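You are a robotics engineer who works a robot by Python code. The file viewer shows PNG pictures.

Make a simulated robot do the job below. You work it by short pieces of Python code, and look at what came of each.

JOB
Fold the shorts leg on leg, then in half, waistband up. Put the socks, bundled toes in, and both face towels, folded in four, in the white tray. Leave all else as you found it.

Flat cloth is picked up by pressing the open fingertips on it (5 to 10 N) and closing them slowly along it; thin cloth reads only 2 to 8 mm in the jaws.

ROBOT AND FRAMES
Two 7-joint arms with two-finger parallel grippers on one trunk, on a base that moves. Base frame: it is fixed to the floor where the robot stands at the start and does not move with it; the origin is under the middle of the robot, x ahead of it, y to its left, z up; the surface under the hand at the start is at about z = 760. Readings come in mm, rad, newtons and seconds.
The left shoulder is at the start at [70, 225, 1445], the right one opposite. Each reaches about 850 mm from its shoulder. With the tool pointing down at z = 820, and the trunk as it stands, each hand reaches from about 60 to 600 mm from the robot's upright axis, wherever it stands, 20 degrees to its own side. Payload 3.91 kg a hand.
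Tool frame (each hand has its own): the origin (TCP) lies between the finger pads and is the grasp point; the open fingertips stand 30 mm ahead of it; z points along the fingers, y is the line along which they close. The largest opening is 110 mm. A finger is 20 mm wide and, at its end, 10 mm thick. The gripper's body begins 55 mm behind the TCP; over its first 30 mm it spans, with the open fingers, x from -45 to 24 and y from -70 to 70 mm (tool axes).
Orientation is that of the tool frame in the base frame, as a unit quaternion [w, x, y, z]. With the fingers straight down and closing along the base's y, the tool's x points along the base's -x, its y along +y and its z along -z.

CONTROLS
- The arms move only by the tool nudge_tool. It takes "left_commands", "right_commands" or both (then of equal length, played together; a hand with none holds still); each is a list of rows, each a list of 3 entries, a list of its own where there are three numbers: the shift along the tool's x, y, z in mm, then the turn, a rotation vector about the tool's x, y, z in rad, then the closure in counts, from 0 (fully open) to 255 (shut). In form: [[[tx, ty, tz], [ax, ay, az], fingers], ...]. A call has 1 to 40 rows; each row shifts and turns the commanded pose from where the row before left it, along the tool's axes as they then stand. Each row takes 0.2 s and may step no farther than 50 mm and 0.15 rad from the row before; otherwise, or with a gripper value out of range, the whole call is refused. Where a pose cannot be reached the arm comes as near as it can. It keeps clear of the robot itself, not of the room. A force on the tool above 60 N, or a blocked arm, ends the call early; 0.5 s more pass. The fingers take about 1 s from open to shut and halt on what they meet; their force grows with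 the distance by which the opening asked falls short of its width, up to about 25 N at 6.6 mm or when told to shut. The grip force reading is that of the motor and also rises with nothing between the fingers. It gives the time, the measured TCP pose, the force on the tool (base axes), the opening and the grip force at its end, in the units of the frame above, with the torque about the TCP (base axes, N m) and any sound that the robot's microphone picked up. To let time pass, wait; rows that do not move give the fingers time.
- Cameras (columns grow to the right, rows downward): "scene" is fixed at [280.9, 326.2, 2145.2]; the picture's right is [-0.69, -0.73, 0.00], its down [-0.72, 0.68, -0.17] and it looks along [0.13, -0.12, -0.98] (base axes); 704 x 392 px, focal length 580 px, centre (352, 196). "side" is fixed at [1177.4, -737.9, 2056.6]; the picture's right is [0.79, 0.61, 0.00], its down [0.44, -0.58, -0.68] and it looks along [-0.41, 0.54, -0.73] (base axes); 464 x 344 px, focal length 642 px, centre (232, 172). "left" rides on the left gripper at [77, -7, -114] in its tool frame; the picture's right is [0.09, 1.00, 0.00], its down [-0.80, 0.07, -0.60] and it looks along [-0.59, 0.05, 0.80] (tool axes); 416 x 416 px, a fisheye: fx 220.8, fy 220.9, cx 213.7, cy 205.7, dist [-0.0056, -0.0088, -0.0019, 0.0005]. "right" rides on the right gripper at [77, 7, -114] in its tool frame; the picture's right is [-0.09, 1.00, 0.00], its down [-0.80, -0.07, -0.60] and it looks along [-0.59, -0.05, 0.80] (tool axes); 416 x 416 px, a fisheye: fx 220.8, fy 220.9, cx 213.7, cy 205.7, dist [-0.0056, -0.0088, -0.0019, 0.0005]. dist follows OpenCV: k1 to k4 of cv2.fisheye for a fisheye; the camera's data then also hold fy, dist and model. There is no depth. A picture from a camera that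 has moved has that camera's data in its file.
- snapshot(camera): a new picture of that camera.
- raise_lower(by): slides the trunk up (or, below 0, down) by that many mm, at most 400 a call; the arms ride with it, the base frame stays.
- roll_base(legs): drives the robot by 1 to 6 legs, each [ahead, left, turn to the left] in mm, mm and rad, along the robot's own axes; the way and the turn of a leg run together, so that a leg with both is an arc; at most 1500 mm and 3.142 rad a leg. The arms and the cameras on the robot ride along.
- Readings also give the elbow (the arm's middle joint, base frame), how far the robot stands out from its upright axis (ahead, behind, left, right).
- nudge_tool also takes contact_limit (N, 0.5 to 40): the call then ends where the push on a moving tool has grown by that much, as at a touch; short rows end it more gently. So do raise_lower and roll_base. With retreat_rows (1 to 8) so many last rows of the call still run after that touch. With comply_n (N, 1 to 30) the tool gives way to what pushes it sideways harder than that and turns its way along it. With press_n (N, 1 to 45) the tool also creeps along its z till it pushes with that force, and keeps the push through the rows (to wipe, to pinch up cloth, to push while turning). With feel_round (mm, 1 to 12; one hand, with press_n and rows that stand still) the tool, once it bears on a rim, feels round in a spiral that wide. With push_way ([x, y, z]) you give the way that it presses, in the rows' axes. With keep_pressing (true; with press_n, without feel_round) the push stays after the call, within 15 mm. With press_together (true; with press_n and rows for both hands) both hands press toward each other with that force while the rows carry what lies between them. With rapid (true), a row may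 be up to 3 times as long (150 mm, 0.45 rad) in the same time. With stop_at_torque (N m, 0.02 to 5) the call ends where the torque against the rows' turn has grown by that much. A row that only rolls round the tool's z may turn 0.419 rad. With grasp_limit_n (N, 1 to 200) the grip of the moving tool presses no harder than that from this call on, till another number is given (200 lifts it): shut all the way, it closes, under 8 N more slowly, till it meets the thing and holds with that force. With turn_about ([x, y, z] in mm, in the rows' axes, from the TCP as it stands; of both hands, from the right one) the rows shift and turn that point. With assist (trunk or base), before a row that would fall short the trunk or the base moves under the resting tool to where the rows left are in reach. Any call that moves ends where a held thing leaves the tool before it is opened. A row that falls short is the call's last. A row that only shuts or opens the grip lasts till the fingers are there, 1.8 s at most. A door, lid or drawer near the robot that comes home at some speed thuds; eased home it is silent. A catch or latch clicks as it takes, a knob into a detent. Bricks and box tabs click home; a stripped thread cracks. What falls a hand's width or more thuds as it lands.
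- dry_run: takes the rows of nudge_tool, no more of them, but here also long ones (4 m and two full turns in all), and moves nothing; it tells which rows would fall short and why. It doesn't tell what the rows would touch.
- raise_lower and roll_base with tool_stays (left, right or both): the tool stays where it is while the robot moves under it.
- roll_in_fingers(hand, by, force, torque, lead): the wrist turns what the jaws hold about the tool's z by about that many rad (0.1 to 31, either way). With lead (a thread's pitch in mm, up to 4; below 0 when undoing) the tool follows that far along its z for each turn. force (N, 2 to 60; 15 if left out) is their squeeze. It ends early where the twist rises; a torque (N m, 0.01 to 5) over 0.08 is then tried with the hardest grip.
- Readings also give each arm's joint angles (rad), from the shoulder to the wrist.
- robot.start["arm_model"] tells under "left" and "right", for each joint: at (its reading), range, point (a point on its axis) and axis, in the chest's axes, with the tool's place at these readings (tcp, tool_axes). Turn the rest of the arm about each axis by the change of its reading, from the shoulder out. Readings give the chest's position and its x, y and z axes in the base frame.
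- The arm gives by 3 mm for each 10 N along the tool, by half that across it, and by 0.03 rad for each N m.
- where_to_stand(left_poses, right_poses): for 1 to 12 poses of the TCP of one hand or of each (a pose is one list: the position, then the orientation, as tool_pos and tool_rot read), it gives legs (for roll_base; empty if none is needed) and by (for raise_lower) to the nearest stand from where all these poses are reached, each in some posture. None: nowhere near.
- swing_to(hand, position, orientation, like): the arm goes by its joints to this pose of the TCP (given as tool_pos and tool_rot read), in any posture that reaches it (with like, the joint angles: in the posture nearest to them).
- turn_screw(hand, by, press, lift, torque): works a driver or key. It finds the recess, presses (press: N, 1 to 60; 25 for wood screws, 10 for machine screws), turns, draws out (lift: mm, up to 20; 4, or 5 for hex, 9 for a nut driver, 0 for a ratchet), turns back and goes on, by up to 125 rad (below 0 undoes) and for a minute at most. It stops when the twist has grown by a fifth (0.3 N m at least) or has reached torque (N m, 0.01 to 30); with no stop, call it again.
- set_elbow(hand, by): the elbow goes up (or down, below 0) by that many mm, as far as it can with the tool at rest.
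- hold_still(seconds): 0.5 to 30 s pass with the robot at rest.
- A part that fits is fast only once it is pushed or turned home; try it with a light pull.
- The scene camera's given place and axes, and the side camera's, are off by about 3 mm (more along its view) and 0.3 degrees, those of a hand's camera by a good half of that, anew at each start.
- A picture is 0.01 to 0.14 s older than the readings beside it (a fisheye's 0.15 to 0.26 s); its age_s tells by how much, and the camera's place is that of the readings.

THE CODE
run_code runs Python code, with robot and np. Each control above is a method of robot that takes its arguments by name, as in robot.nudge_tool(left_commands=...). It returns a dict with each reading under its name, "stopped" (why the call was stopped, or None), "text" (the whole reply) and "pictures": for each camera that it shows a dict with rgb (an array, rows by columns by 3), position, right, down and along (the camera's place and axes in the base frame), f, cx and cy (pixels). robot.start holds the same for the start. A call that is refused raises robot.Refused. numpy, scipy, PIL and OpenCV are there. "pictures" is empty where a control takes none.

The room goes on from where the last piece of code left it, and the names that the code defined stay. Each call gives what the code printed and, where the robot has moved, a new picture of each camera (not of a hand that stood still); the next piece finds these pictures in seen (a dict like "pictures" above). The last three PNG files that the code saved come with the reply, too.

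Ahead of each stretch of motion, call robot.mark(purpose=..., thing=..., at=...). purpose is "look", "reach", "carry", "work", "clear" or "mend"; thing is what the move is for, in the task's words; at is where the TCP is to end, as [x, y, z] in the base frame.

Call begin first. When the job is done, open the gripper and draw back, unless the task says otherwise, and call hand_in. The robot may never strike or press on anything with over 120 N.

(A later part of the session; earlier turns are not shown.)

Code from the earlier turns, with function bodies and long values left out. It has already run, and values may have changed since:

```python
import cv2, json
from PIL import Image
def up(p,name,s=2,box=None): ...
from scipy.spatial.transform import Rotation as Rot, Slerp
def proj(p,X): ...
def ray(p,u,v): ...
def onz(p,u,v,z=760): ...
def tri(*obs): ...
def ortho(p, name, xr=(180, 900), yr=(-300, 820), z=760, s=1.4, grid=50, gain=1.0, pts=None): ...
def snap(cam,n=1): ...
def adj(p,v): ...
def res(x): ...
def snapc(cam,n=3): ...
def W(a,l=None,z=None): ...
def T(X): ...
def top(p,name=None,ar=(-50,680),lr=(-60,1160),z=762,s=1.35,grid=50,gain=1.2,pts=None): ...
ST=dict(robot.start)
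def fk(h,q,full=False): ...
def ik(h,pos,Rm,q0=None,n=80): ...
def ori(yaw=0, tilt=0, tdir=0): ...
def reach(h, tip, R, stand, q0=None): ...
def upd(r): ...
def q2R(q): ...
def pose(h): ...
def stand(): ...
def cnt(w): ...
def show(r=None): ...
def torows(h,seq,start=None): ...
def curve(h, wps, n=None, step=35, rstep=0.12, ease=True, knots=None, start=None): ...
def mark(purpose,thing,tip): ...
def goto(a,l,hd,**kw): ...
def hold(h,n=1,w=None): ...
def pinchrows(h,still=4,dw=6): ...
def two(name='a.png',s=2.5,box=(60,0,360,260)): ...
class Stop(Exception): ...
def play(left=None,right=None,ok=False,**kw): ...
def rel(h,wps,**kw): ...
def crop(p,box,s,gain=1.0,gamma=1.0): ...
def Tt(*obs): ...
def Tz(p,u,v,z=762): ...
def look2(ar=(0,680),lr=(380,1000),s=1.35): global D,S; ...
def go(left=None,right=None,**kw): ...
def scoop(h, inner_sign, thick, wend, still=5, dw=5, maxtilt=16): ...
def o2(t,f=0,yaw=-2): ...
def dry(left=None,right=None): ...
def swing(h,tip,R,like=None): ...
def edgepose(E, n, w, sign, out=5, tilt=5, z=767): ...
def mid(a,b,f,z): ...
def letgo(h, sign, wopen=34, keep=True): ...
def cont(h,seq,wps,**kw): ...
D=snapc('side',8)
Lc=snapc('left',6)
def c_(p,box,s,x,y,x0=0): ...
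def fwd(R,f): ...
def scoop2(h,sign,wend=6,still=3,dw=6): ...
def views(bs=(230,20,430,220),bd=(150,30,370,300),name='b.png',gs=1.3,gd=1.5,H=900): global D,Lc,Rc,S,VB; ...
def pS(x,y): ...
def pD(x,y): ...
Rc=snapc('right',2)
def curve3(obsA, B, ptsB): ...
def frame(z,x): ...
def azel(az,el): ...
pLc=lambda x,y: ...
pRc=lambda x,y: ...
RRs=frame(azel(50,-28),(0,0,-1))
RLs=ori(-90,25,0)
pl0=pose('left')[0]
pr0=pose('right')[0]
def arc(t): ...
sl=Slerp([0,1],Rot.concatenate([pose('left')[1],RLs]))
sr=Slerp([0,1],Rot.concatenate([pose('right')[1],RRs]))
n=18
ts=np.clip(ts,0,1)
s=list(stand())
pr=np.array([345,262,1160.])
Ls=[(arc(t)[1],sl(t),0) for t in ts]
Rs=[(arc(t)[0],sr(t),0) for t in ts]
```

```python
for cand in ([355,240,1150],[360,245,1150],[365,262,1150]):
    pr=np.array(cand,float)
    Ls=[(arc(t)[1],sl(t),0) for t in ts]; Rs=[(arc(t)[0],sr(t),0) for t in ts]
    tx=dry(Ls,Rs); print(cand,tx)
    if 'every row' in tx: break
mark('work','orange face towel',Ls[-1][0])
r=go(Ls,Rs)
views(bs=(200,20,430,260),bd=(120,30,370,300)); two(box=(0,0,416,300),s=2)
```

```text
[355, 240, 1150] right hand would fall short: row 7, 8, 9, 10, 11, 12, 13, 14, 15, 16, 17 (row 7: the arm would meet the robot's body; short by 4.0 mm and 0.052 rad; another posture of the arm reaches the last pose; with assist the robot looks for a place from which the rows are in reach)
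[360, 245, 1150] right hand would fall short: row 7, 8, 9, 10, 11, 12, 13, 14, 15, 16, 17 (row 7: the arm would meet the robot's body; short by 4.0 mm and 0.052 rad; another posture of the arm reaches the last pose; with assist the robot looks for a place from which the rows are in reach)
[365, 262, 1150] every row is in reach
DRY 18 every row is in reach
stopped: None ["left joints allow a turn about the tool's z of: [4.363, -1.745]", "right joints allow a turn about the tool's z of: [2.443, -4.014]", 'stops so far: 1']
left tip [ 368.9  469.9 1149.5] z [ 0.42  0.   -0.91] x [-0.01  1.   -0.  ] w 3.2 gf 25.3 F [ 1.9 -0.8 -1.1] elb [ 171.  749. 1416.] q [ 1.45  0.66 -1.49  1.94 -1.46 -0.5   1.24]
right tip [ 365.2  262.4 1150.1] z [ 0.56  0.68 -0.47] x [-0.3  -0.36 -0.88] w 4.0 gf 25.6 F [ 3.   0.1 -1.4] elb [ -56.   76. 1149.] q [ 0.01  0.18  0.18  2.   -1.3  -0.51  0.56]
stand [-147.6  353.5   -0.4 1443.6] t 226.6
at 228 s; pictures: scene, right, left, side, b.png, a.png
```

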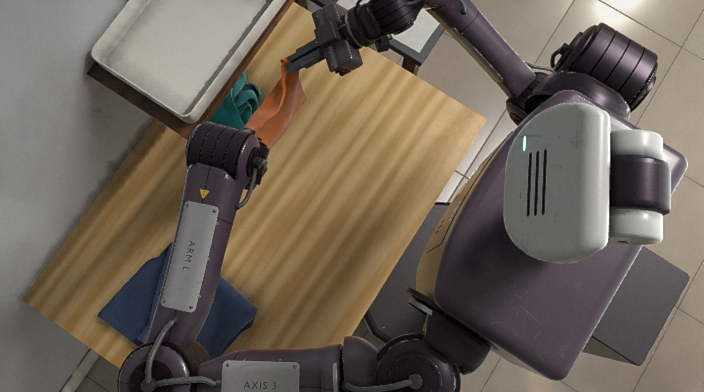

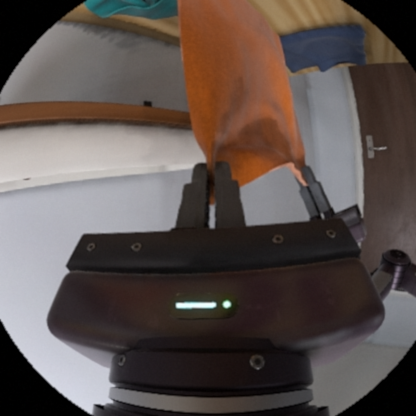

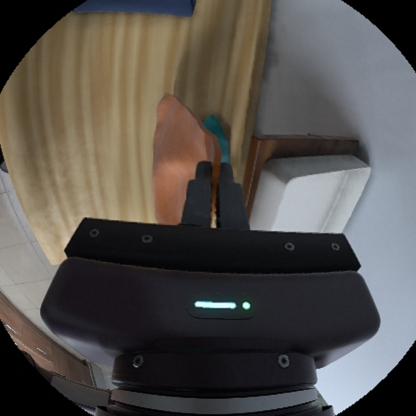

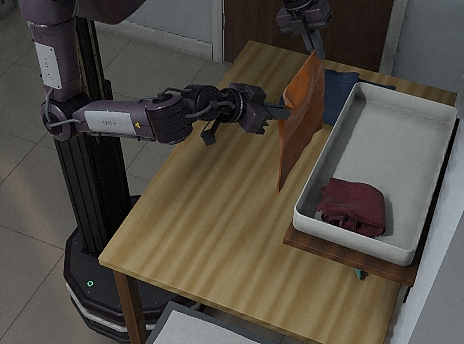

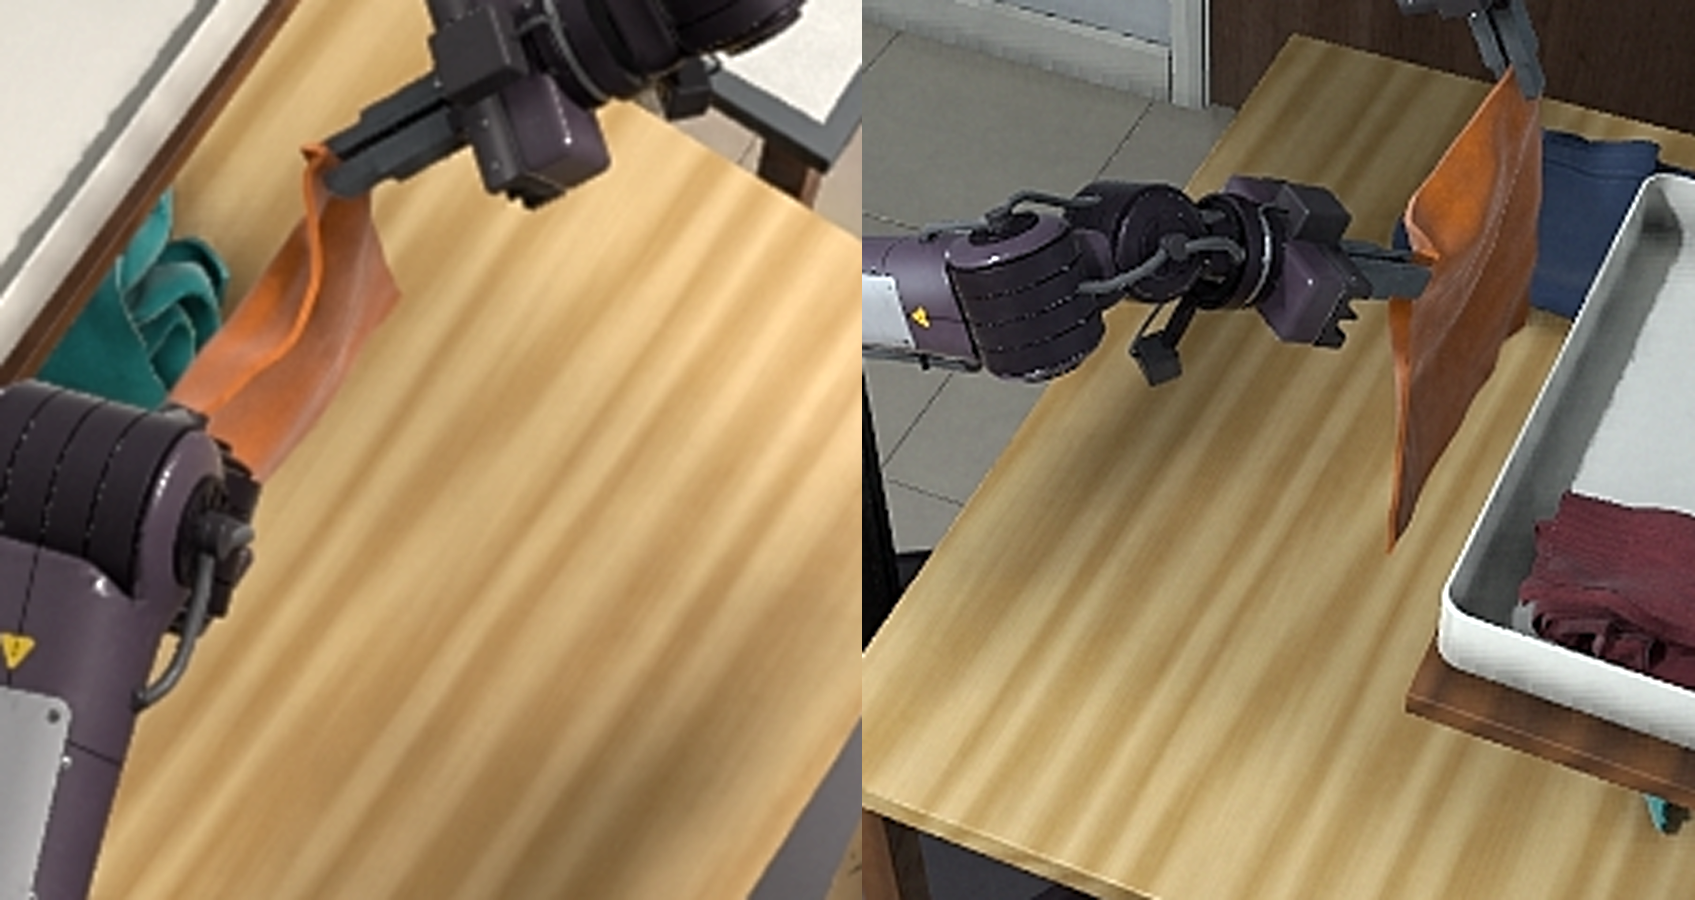

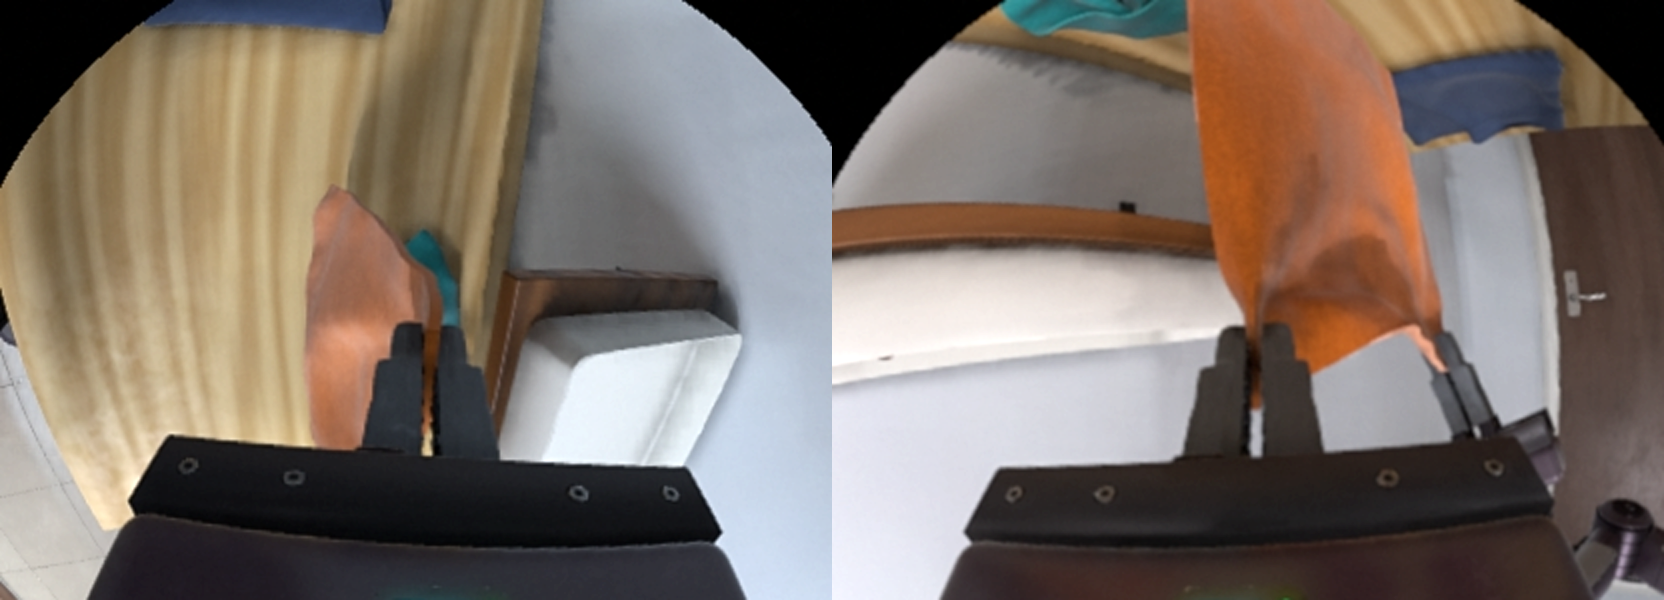

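```python
print('P1',Tt(pS(400,293),pD(1391,552)))
print('P4',Tt(pD(1527,326),(Lc,335/2,185/2)))
print('P2',Tt(pS(372,205),pD(1392,300)))
print('top kink',Tt(pS(303,150),pD(1405,222)))
Image.fromarray(np.hstack([crop(D,(250,40,340,200),6,1.5),cv2.resize(crop(Rc,(150,0,350,220),4.3636,1.2),(872,960))])).save('c.png')
```

```text
P1 (array([367.9, 235.9, 910.6]), [2.9, 2.9])
P4 (array([388.6, 495.6, 913.2]), [3.5, 3.5])
P2 (array([ 348.5,  258.4, 1124.6]), [2.2, 2.2])
top kink (array([ 361.2,  267.5, 1189.3]), [8.5, 8.5])
at 228 s; pictures: c.png
```

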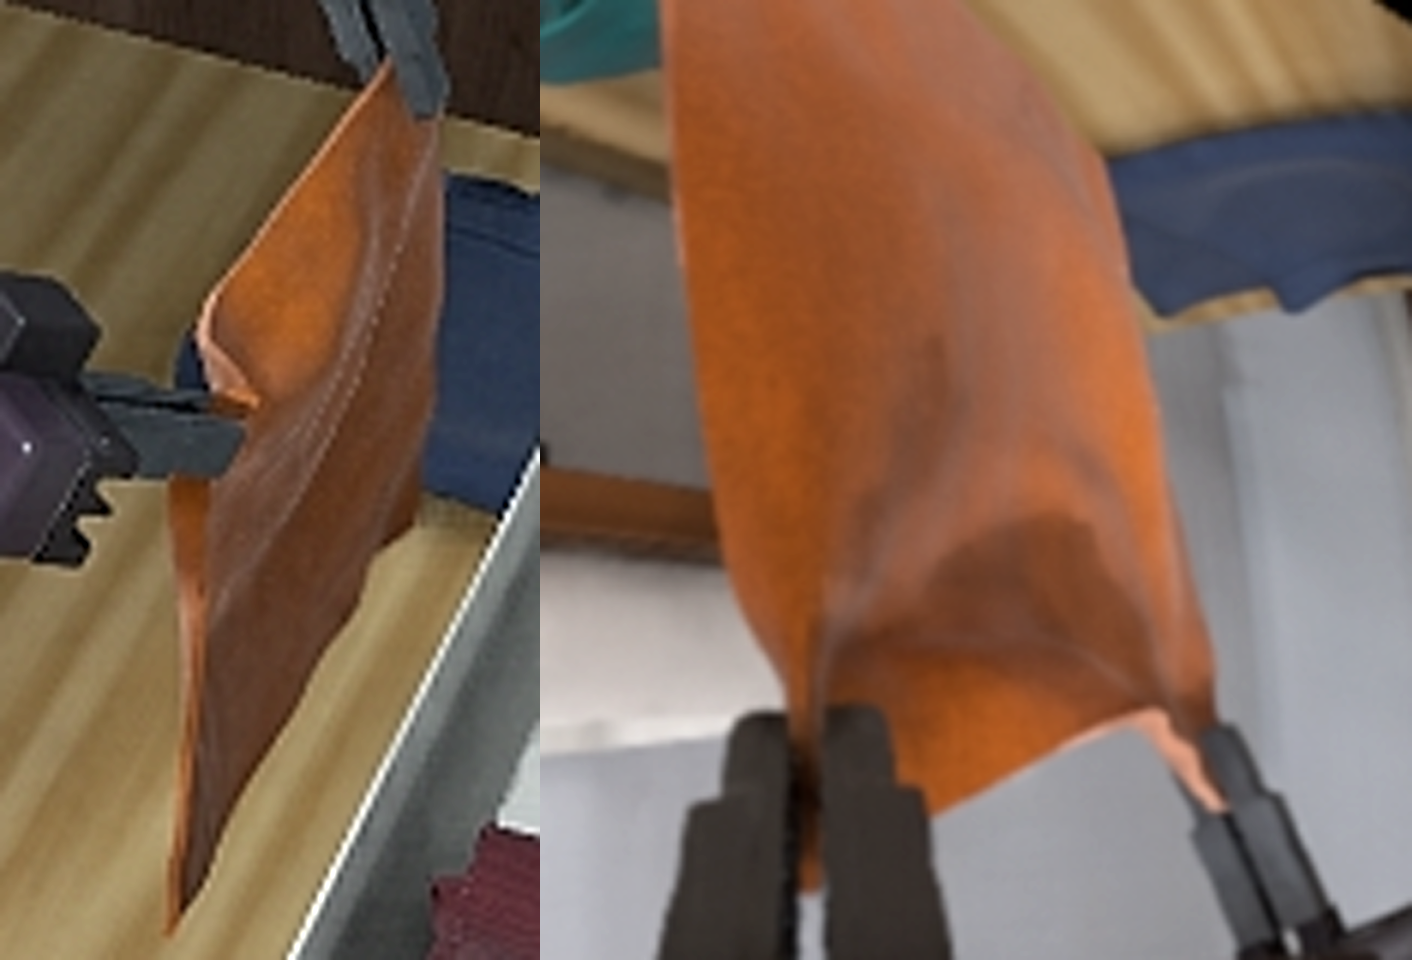

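```python
mark('work','orange face towel',(365,262,1025))
show(upd(robot.raise_lower(by=-125)))
def RRf(az,el): return frame(azel(az,el),(0,0,-1))
pa=[(335,1003),(290,978),(235,945),(192,902),(180,880)]
Ls=curve('left',[((a+2,472+min(i,2),z),ori(-90,t,0),0) for i,((a,z),t) in enumerate(zip(pa,(22,20,18,12,8)))],n=16,knots=[0,.16,.38,.64,.89,1])
Rs=curve('right',[((a,262-min(i,2)*.5,z),RRf(az,el),0) for i,((a,z),(az,el)) in enumerate(zip(pa,((52,-28),(55,-30),(58,-33),(60,-36),(60,-38))))],n=16,knots=[0,.16,.38,.64,.89,1])
print(dry(Ls,Rs))
```

```text
stopped: None ['stops so far: 1']
left tip [ 368.4  470.3 1025.8] z [ 0.42  0.   -0.91] x [-0.01  1.   -0.  ] w 3.2 gf 25.0 F [ 1.9 -0.8 -0.2] elb [ 171.  749. 1292.] q [ 1.46  0.66 -1.5   1.94 -1.47 -0.5   1.24]
right tip [ 364.5  263.  1026.1] z [ 0.56  0.68 -0.47] x [-0.3  -0.36 -0.88] w 4.0 gf 24.7 F [ 4.2 -0.3 -1.1] elb [ -57.   74. 1024.] q [ 0.01  0.18  0.17  2.   -1.3  -0.51  0.57]
stand [-147.6  353.5   -0.4 1317.9] t 229.7
every row is in reach
at 230 s; pictures: scene, right, left, side
```

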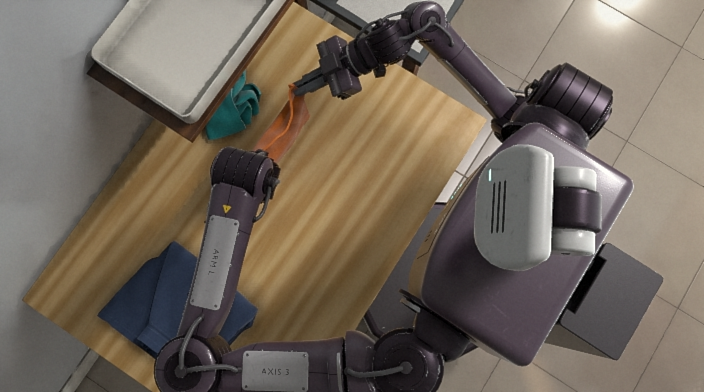

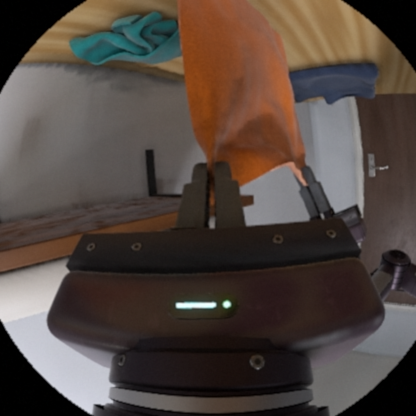

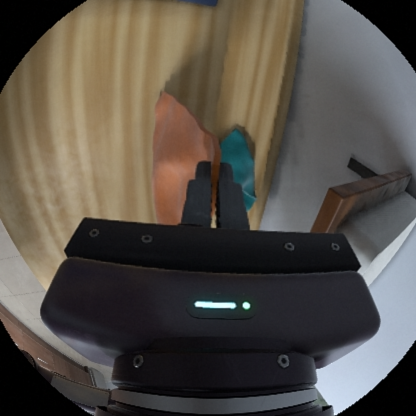

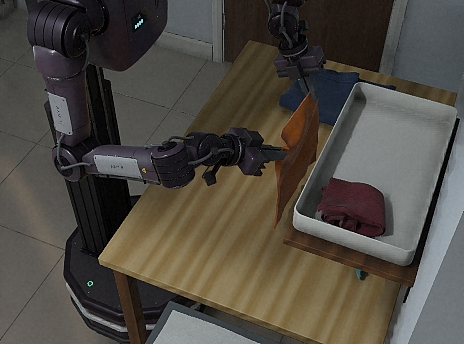

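```python
mark('work','orange face towel',Rs[-1][0])
r=go(Ls,Rs,quiet=True); show(r)
look2(ar=(50,500),lr=(130,600),s=1.8); two(box=(0,0,416,300),s=2)
```

```text
DRY 16 every row is in reach
stopped: None ["left joints allow a turn about the tool's z of: [4.712, -1.571]", "right joints allow a turn about the tool's z of: [2.967, -3.491]", 'stops so far: 1']
left tip [183.4 474.2 878.6] z [ 0.14  0.   -0.99] x [0. 1. 0.] w 3.2 gf 24.7 F [ 1.1  1.3 -0.2] elb [ 174.  742. 1275.] q [ 1.44  0.63 -2.01  2.15 -1.17 -0.51  1.47]
right tip [180.1 261.3 879.3] z [ 0.4   0.68 -0.61] x [-0.31 -0.53 -0.79] w 4.0 gf 24.5 F [2.5 1.4 0. ] elb [-226.   46. 1069.] q [-0.6   0.28  0.14  2.11 -1.08 -0.36  0.13]
stand [-147.6  353.5   -0.4 1317. ] t 234.2
at 234 s; pictures: scene, right, left, side, b.png, a.png
```

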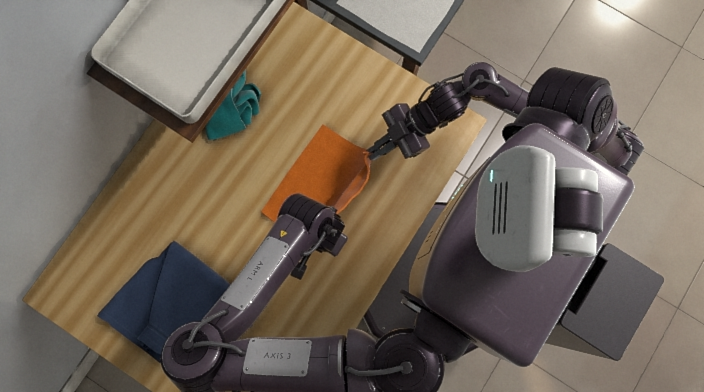

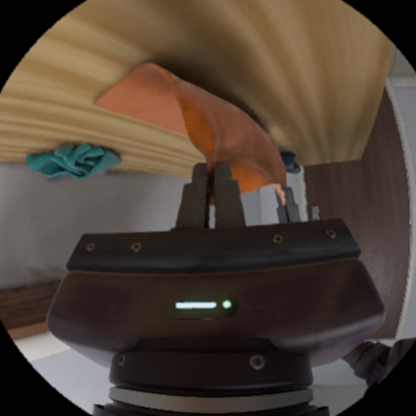

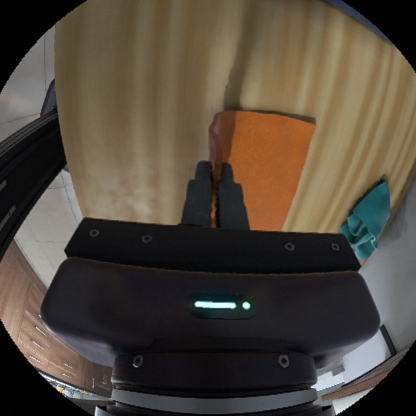

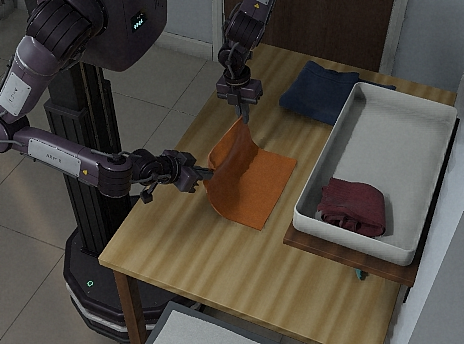

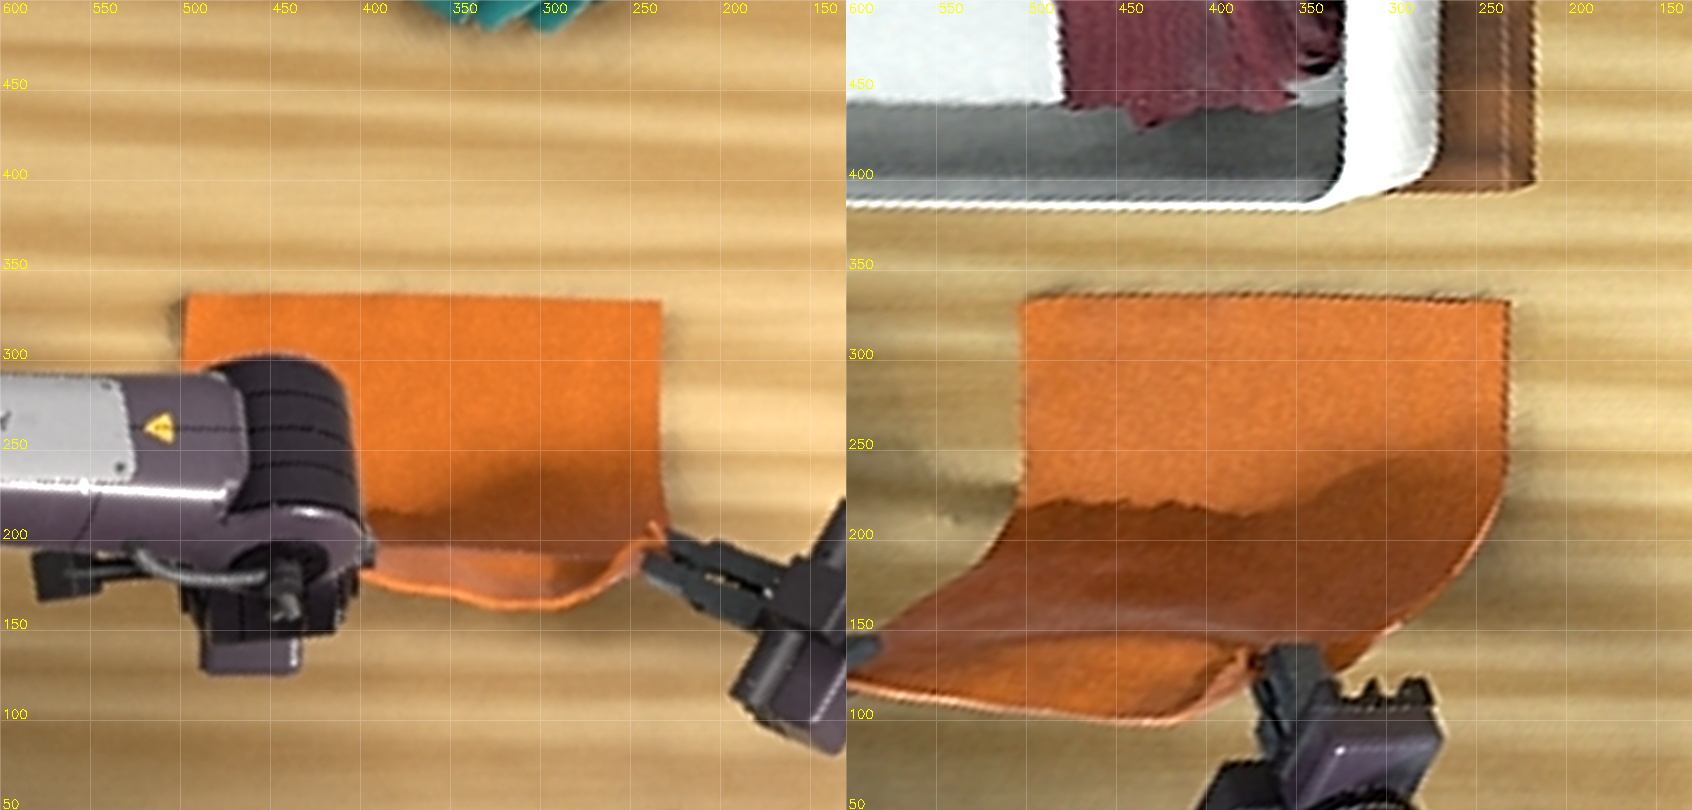

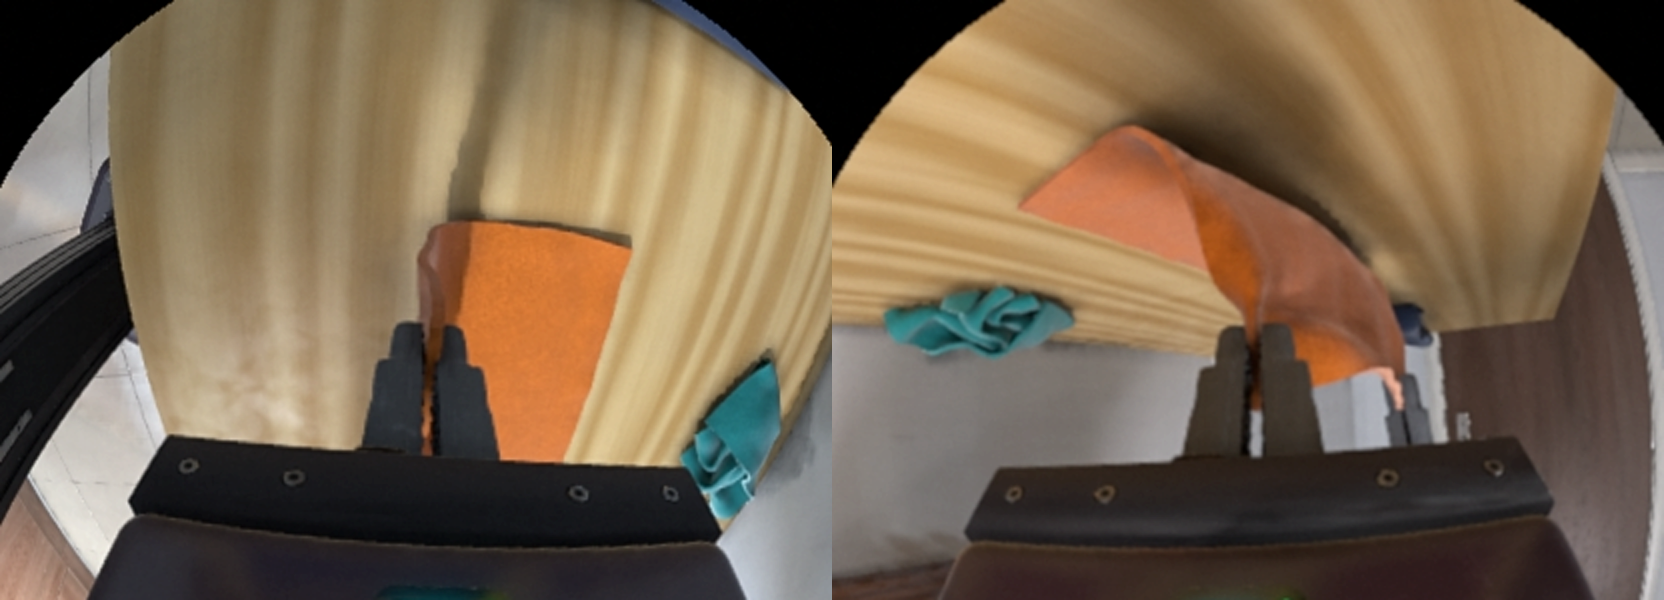

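```python
TealR=snapc('right',4); TealL=snapc('left',4)
def bent(R0,phi,theta,n):
    # lift the flat frame R0 about a line of azimuth phi so that the side n rises
    d=azel(phi,0); s=np.sign(np.cross(d,np.array([n[0],n[1],0.]))[2]); return Rot.from_rotvec(d*s*np.radians(theta))*R0
RRe=bent(frame((0,1,0),(-1,0,0)),36,76,(1,-1)); print(RRe.as_matrix().T.round(2))
sr=Slerp([0,1],Rot.concatenate([pose('right')[1],RRe]))
pa=[(222,870),(268,836),(294,800),(302,777)]
Ls=curve('left',[((a,474,z),ori(-90,t,0),0) for (a,z),t in zip(pa,(0,-8,-14,-16))],n=14)
Rs=curve('right',[((a+da,l,z+1),sr(t),0) for (a,z),l,da,t in zip(pa,(263,266,269,270.5),(0,2,3,3),(.3,.65,.92,1))],n=14,knots=None)
k=[0,.25,.6,.86,1]
Ls=curve('left',[((a,474,z),ori(-90,t,0),0) for (a,z),t in zip(pa,(0,-8,-14,-16))],n=14,knots=k)
Rs=curve('right',[((a+da,l,z+1),sr(t),0) for (a,z),l,da,t in zip(pa,(263,266,269,270.5),(0,2,3,3),(.3,.65,.92,1))],n=14,knots=k)
mark('work','orange face towel',Rs[-1][0])
r=go(Ls,Rs)
look2(ar=(100,450),lr=(170,570),s=2.1); two(box=(0,0,416,300),s=2)
```

```text
[[-0.74 -0.36 -0.57]
 [-0.57  0.78  0.24]
 [ 0.36  0.5  -0.78]]
DRY 14 every row is in reach
stopped: None ["left joints allow a turn about the tool's z of: [4.189, -2.443]", "right joints allow a turn about the tool's z of: [1.047, -4.887]", 'stops so far: 1']
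left tip [300.9 473.1 777.4] z [-0.28  0.   -0.96] x [0. 1. 0.] w 3.0 gf 24.7 F [-0.6  1.6  0.5] elb [ 204.  636. 1224.] q [ 1.28  0.24 -2.03  1.07 -1.15  0.21  0.87]
right tip [304.9 270.8 778.2] z [ 0.36  0.5  -0.78] x [-0.74 -0.36 -0.57] w 4.0 gf 24.6 F [ 2.5 -1.1  0.7] elb [-102.   87. 1021.] q [-0.14  0.15 -0.06  1.6  -0.88 -0.71  0.39]
stand [-147.6  353.5   -0.4 1317.1] t 237.5
at 237 s; pictures: scene, right, left, side, b.png, a.png
```

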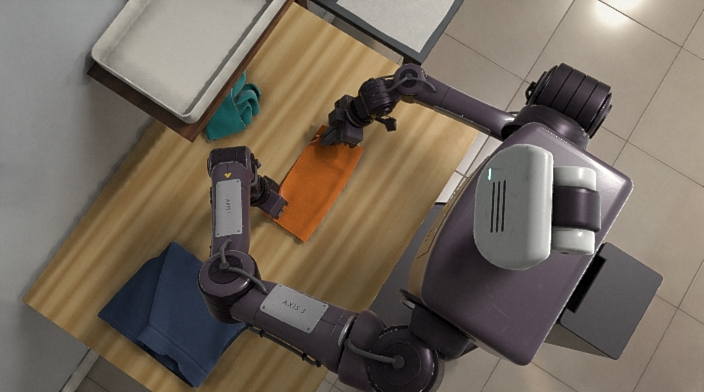

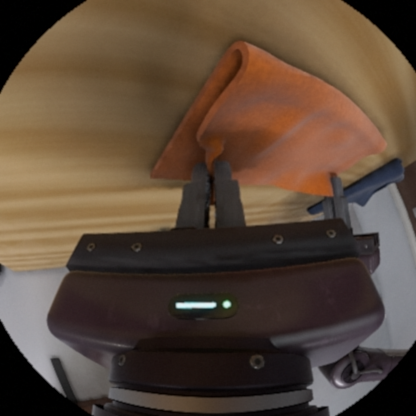

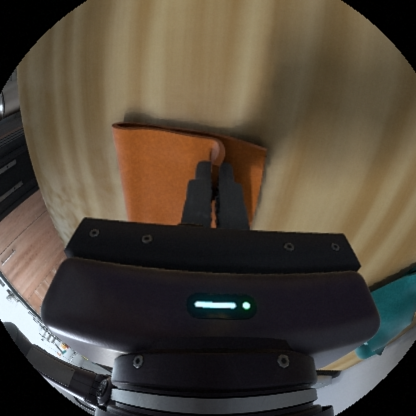

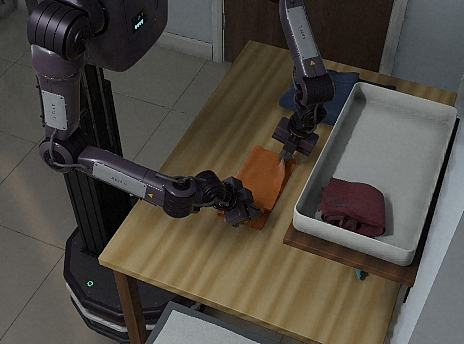

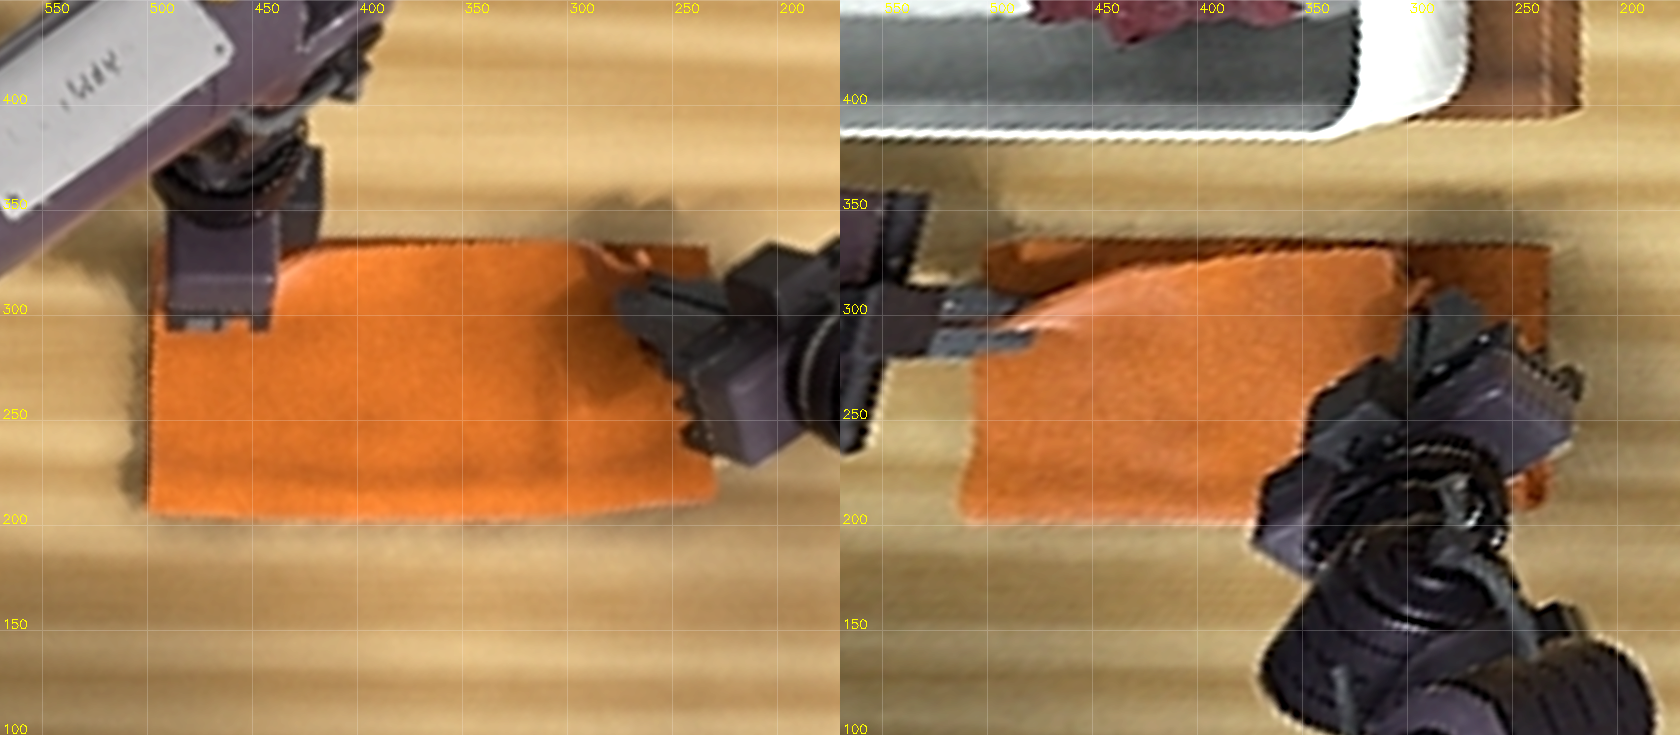

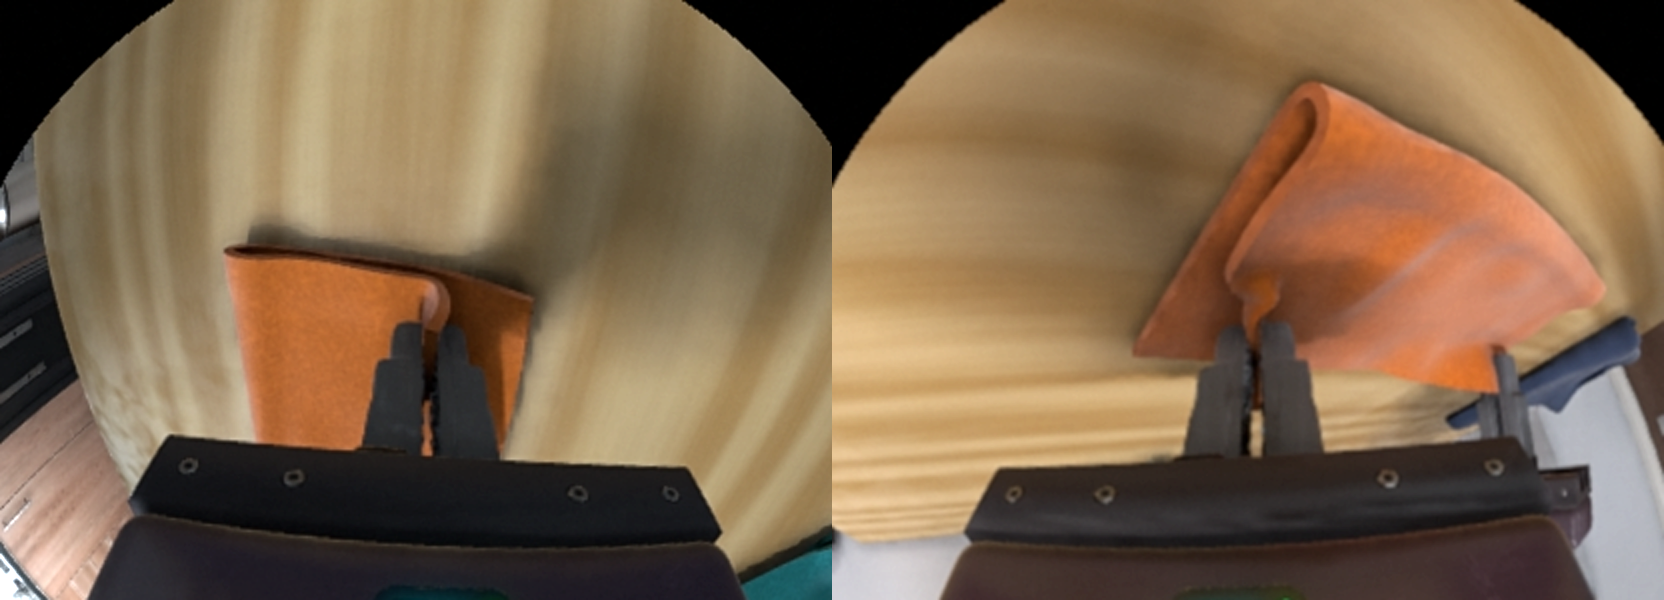

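```python
def tst(h,wps,start=None):
    seq=curve(h,wps,step=60,rstep=0.3,ease=False)
    return dry(**{h:seq})[:260]
for lean in (0,8,15):
    p1,R1=edgepose((270,498),(0,1),46,-1)
    print('A',lean,tst('left',[((300,490,830),ori(-45,0,0)),(p1,R1),((270,400,880),ori(0,0,0)),((270,262,782),ori(0,lean,90))]))
for lean in (0,8,15):
    p1,R1=edgepose((270,232),(0,-1),46,1)
    print('B',lean,tst('right',[((300,240,830),ori(20,10,40)),(p1,R1),((270,330,880),ori(0,0,0)),((270,468,782),ori(0,lean,-90))]))
```

```text
A 0 left hand would fall short: row 12 (row 12: the arm would meet the other arm; short by 14.0 mm and 0.0 rad; the last pose is in reach with the trunk moved by -100.0 mm; with assist the robot looks for a place from which the rows are in reach)
A 8 left hand would fall short: row 12 (row 12: the arm would meet the other arm; short by 38.0 mm and 0.017 rad; the last pose is in reach with the trunk moved by -150.0 mm; with assist the robot looks for a place from which the rows are in reach)
A 15 left hand would fall short: row 12 (row 12: the arm would meet the other arm; short by 52.0 mm and 0.052 rad; no clear posture reaches the last pose from here; it does with the base 0.0 mm ahead and -100.0 to the left; it does with the tool turned by [-0.506, 
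B 0 right hand would fall short: row 10 (row 10: the arm would meet the other arm; short by 64.0 mm and 0.0 rad; the last pose is in reach with the trunk moved by -350.0 mm; with assist the robot looks for a place from which the rows are in reach)
B 8 right hand would fall short: row 9, 10 (row 9: the arm would meet the other arm; short by 11.0 mm and 0.0 rad; no clear posture reaches the last pose from here; it does with the base 100.0 mm ahead and 0.0 to the left; it does with the tool turned by [0.262, 0
B 15 right hand would fall short: row 9, 10 (row 9: the arm would meet the other arm; short by 27.0 mm and 0.035 rad; no clear posture reaches the last pose from here; it does with the base 71.0 mm ahead and 71.0 to the left; it does with the tool turned by [0.227,
at 237 s; pictures: scene, side
```

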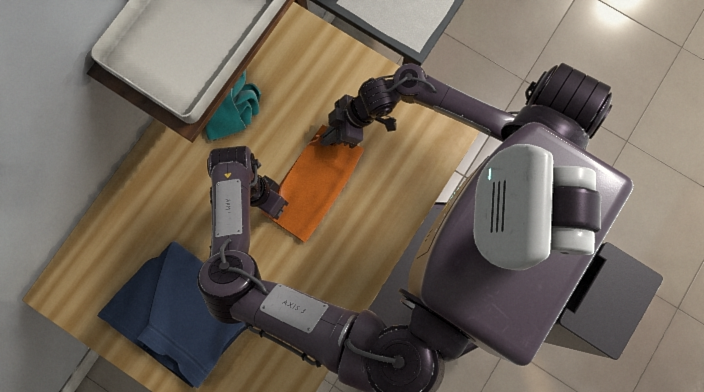

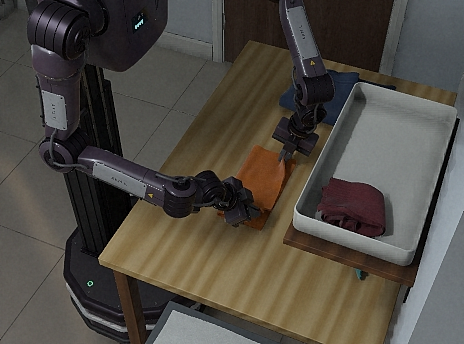

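```python
def tst2(wl,wr,n=20):
    return dry(curve('left',wl,n=n,ease=False),curve('right',wr,n=n,ease=False))[:330]
for lean in (8,15,22):
    p1,R1=edgepose((270,498),(0,1),46,-1)
    print('A',lean,tst2([((300,490,830),ori(-45,0,0)),(p1,R1),((270,400,880),ori(0,0,0)),((270,262,782),ori(0,lean,90))],[((300,200,860),ori(10,10,40)),((270,60,880),ori(0,5,90)),((270,60,880),ori(0,5,90))]))
for lean in (8,15,22):
    p1,R1=edgepose((270,232),(0,-1),46,1)
    print('B',lean,tst2([((300,520,860),ori(-45,0,0)),((270,680,880),ori(0,0,0)),((270,680,880),ori(0,0,0))],[((300,240,830),ori(20,10,40)),(p1,R1),((270,330,880),ori(0,0,0)),((270,468,782),ori(0,lean,-90))]))
```

```text
A 8 left hand would fall short: row 20 (row 20: the arm would meet the robot's body; short by 4.0 mm and 0.0 rad; the last pose is in reach with the trunk moved by -150.0 mm; with assist the robot looks for a place from which the rows are in reach)
A 15 left hand would fall short: row 20 (row 20: the arm would meet the robot's body; short by 34.0 mm and 0.035 rad; no clear posture reaches the last pose from here; it does with the base 0.0 mm ahead and -100.0 to the left; it does with the tool turned by [-0.506, -0.122, 0.0] rad about the base axes; with assist the robot looks f
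A 22 left hand would fall short: row 20 (row 20: the arm would meet the robot's body; short by 59.0 mm and 0.105 rad; no clear posture reaches the last pose from here; it does with the base 0.0 mm ahead and -100.0 to the left; with assist the robot looks for a place from which the rows are in reach)
B 8 right hand would fall short: row 20 (row 20: the arm would meet the robot's body; short by 22.0 mm and 0.017 rad; no clear posture reaches the last pose from here; it does with the base 71.0 mm ahead and 71.0 to the left; it does with the tool turned by [0.262, 0.07, 0.0] rad about the base axes; with assist the robot looks for 
B 15 right hand would fall short: row 19, 20 (row 19: the arm would meet the robot's body; short by 9.0 mm and 0.017 rad; no clear posture reaches the last pose from here; it does with the base 71.0 mm ahead and 71.0 to the left; it does with the tool turned by [0.227, -0.122, 0.052] rad about the base axes; with assist the robot loo
B 22 right hand would fall short: row 19, 20 (row 19: the arm would meet the robot's body; short by 31.0 mm and 0.052 rad; no clear posture reaches the last pose from here; it does with the base 71.0 mm ahead and 71.0 to the left; it does with the tool turned by [0.506, 0.122, 0.0] rad about the base axes; with assist the robot looks
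at 237 s; pictures: scene, side
```

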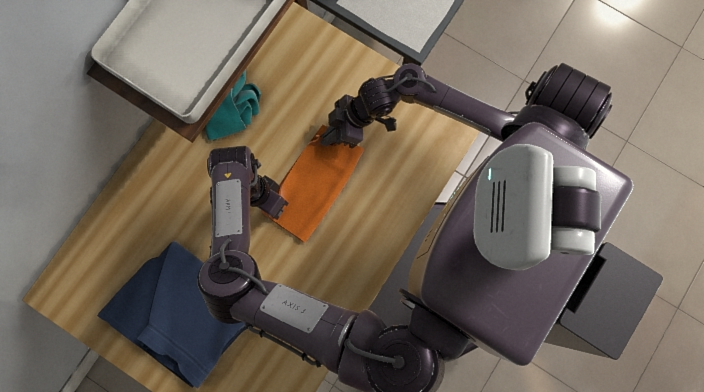

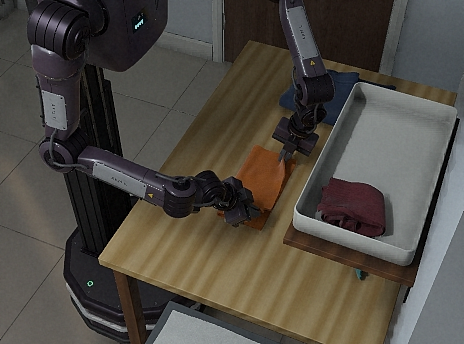

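```python
Ls=letgo('left',-1,30); Rs=letgo('right',1,30)
pl,Rl,_=Ls[-1]; pr_,Rr,_=Rs[-1]
Ls=cont('left',Ls,[(pl+[14,3,16],Rl,32),(pl+[14,10,50],ori(-70,8,180),38),((272,485,850),ori(0,5,-90),46)],n=14,knots=[0,.16,.36,1])
Rs=cont('right',Rs,[(pr_+[8,-12,16],Rr,32),(pr_+[8,-35,55],Slerp([0,1],Rot.concatenate([Rr,ori(0,5,90)]))(.2),38),((275,100,870),ori(0,5,90),48)],n=14,knots=[0,.16,.36,1])
mark('clear','orange face towel',Ls[-1][0])
r=go(Ls,Rs)
look2(ar=(100,450),lr=(170,570),s=2.1); two(box=(0,0,416,300),s=2)
```

```text
DRY 18 every row is in reach
Traceback (most recent call last):
  File "code87", line 6, in <module>
    r=go(Ls,Rs)
  File "code25", line 5, in go
    return play(left,right,**kw)
  File "code11", line 5, in play
    r=_play(left,right,**kw)
  File "code7", line 46, in play
    assert dry or kw.get('rapid') or (mx<=50 and mr<=.15),(h,mx,mr)
           ^^^^^^^^^^^^^^^^^^^^^^^^^^^^^^^^^^^^^^^^^^^^^^
AssertionError: ('left', np.float64(15.344867220018555), np.float64(0.16354723690726178))
at 237 s; pictures: scene, side
```

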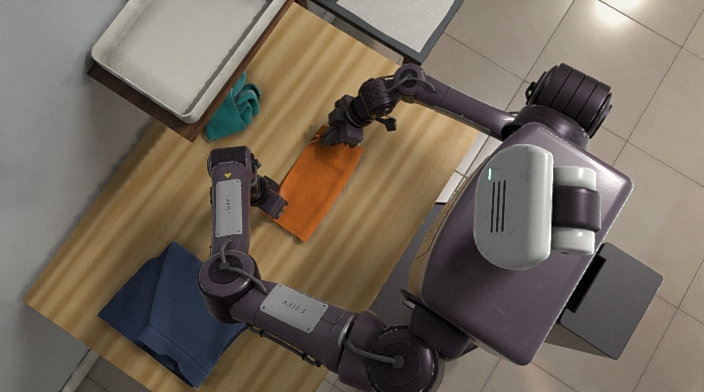

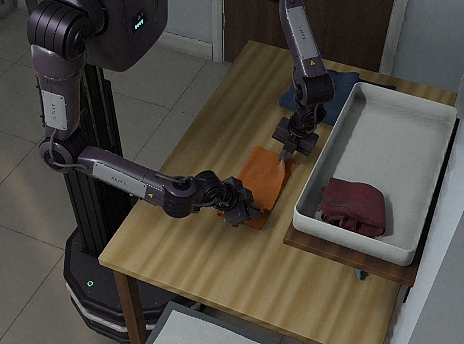

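```python
Ls=letgo('left',-1,30); Rs=letgo('right',1,30)
Ls=cont('left',Ls,[(pl+[14,3,16],Rl,32),(pl+[14,10,50],ori(-70,8,180),38),((272,485,850),ori(0,5,-90),46)],n=17,knots=[0,.16,.36,1])
Rs=cont('right',Rs,[(pr_+[8,-12,16],Rr,32),(pr_+[8,-35,55],Slerp([0,1],Rot.concatenate([Rr,ori(0,5,90)]))(.2),38),((275,100,870),ori(0,5,90),48)],n=17,knots=[0,.16,.36,1])
r=go(Ls,Rs)
look2(ar=(100,450),lr=(170,570),s=2.1); two(box=(0,0,416,300),s=2)
```

```text
DRY 21 every row is in reach
stopped: None ["left joints allow a turn about the tool's z of: [5.934, -0.524]", "right joints allow a turn about the tool's z of: [0.873, -5.236]", 'stops so far: 1']
left tip [272.4 485.1 849.3] z [ 0.   -0.09 -1.  ] x [-1.  0. -0.] w 47.0 gf 0.1 F [ 1.  -0.1 -1.3] elb [ 149.  758. 1228.] q [ 1.2   0.7  -1.68  1.74 -1.18 -0.29  2.56]
right tip [275.2  99.3 870.5] z [ 0.    0.09 -1.  ] x [-1. -0. -0.] w 46.4 gf 0.0 F [ 3.2  0.8 -1.5] elb [  48. -105. 1181.] q [ 0.69  0.96 -0.93  1.74 -1.46 -0.41  2.15]
stand [-147.6  353.5   -0.4 1317.5] t 242.3
at 242 s; pictures: scene, right, left, side, b.png, a.png
```

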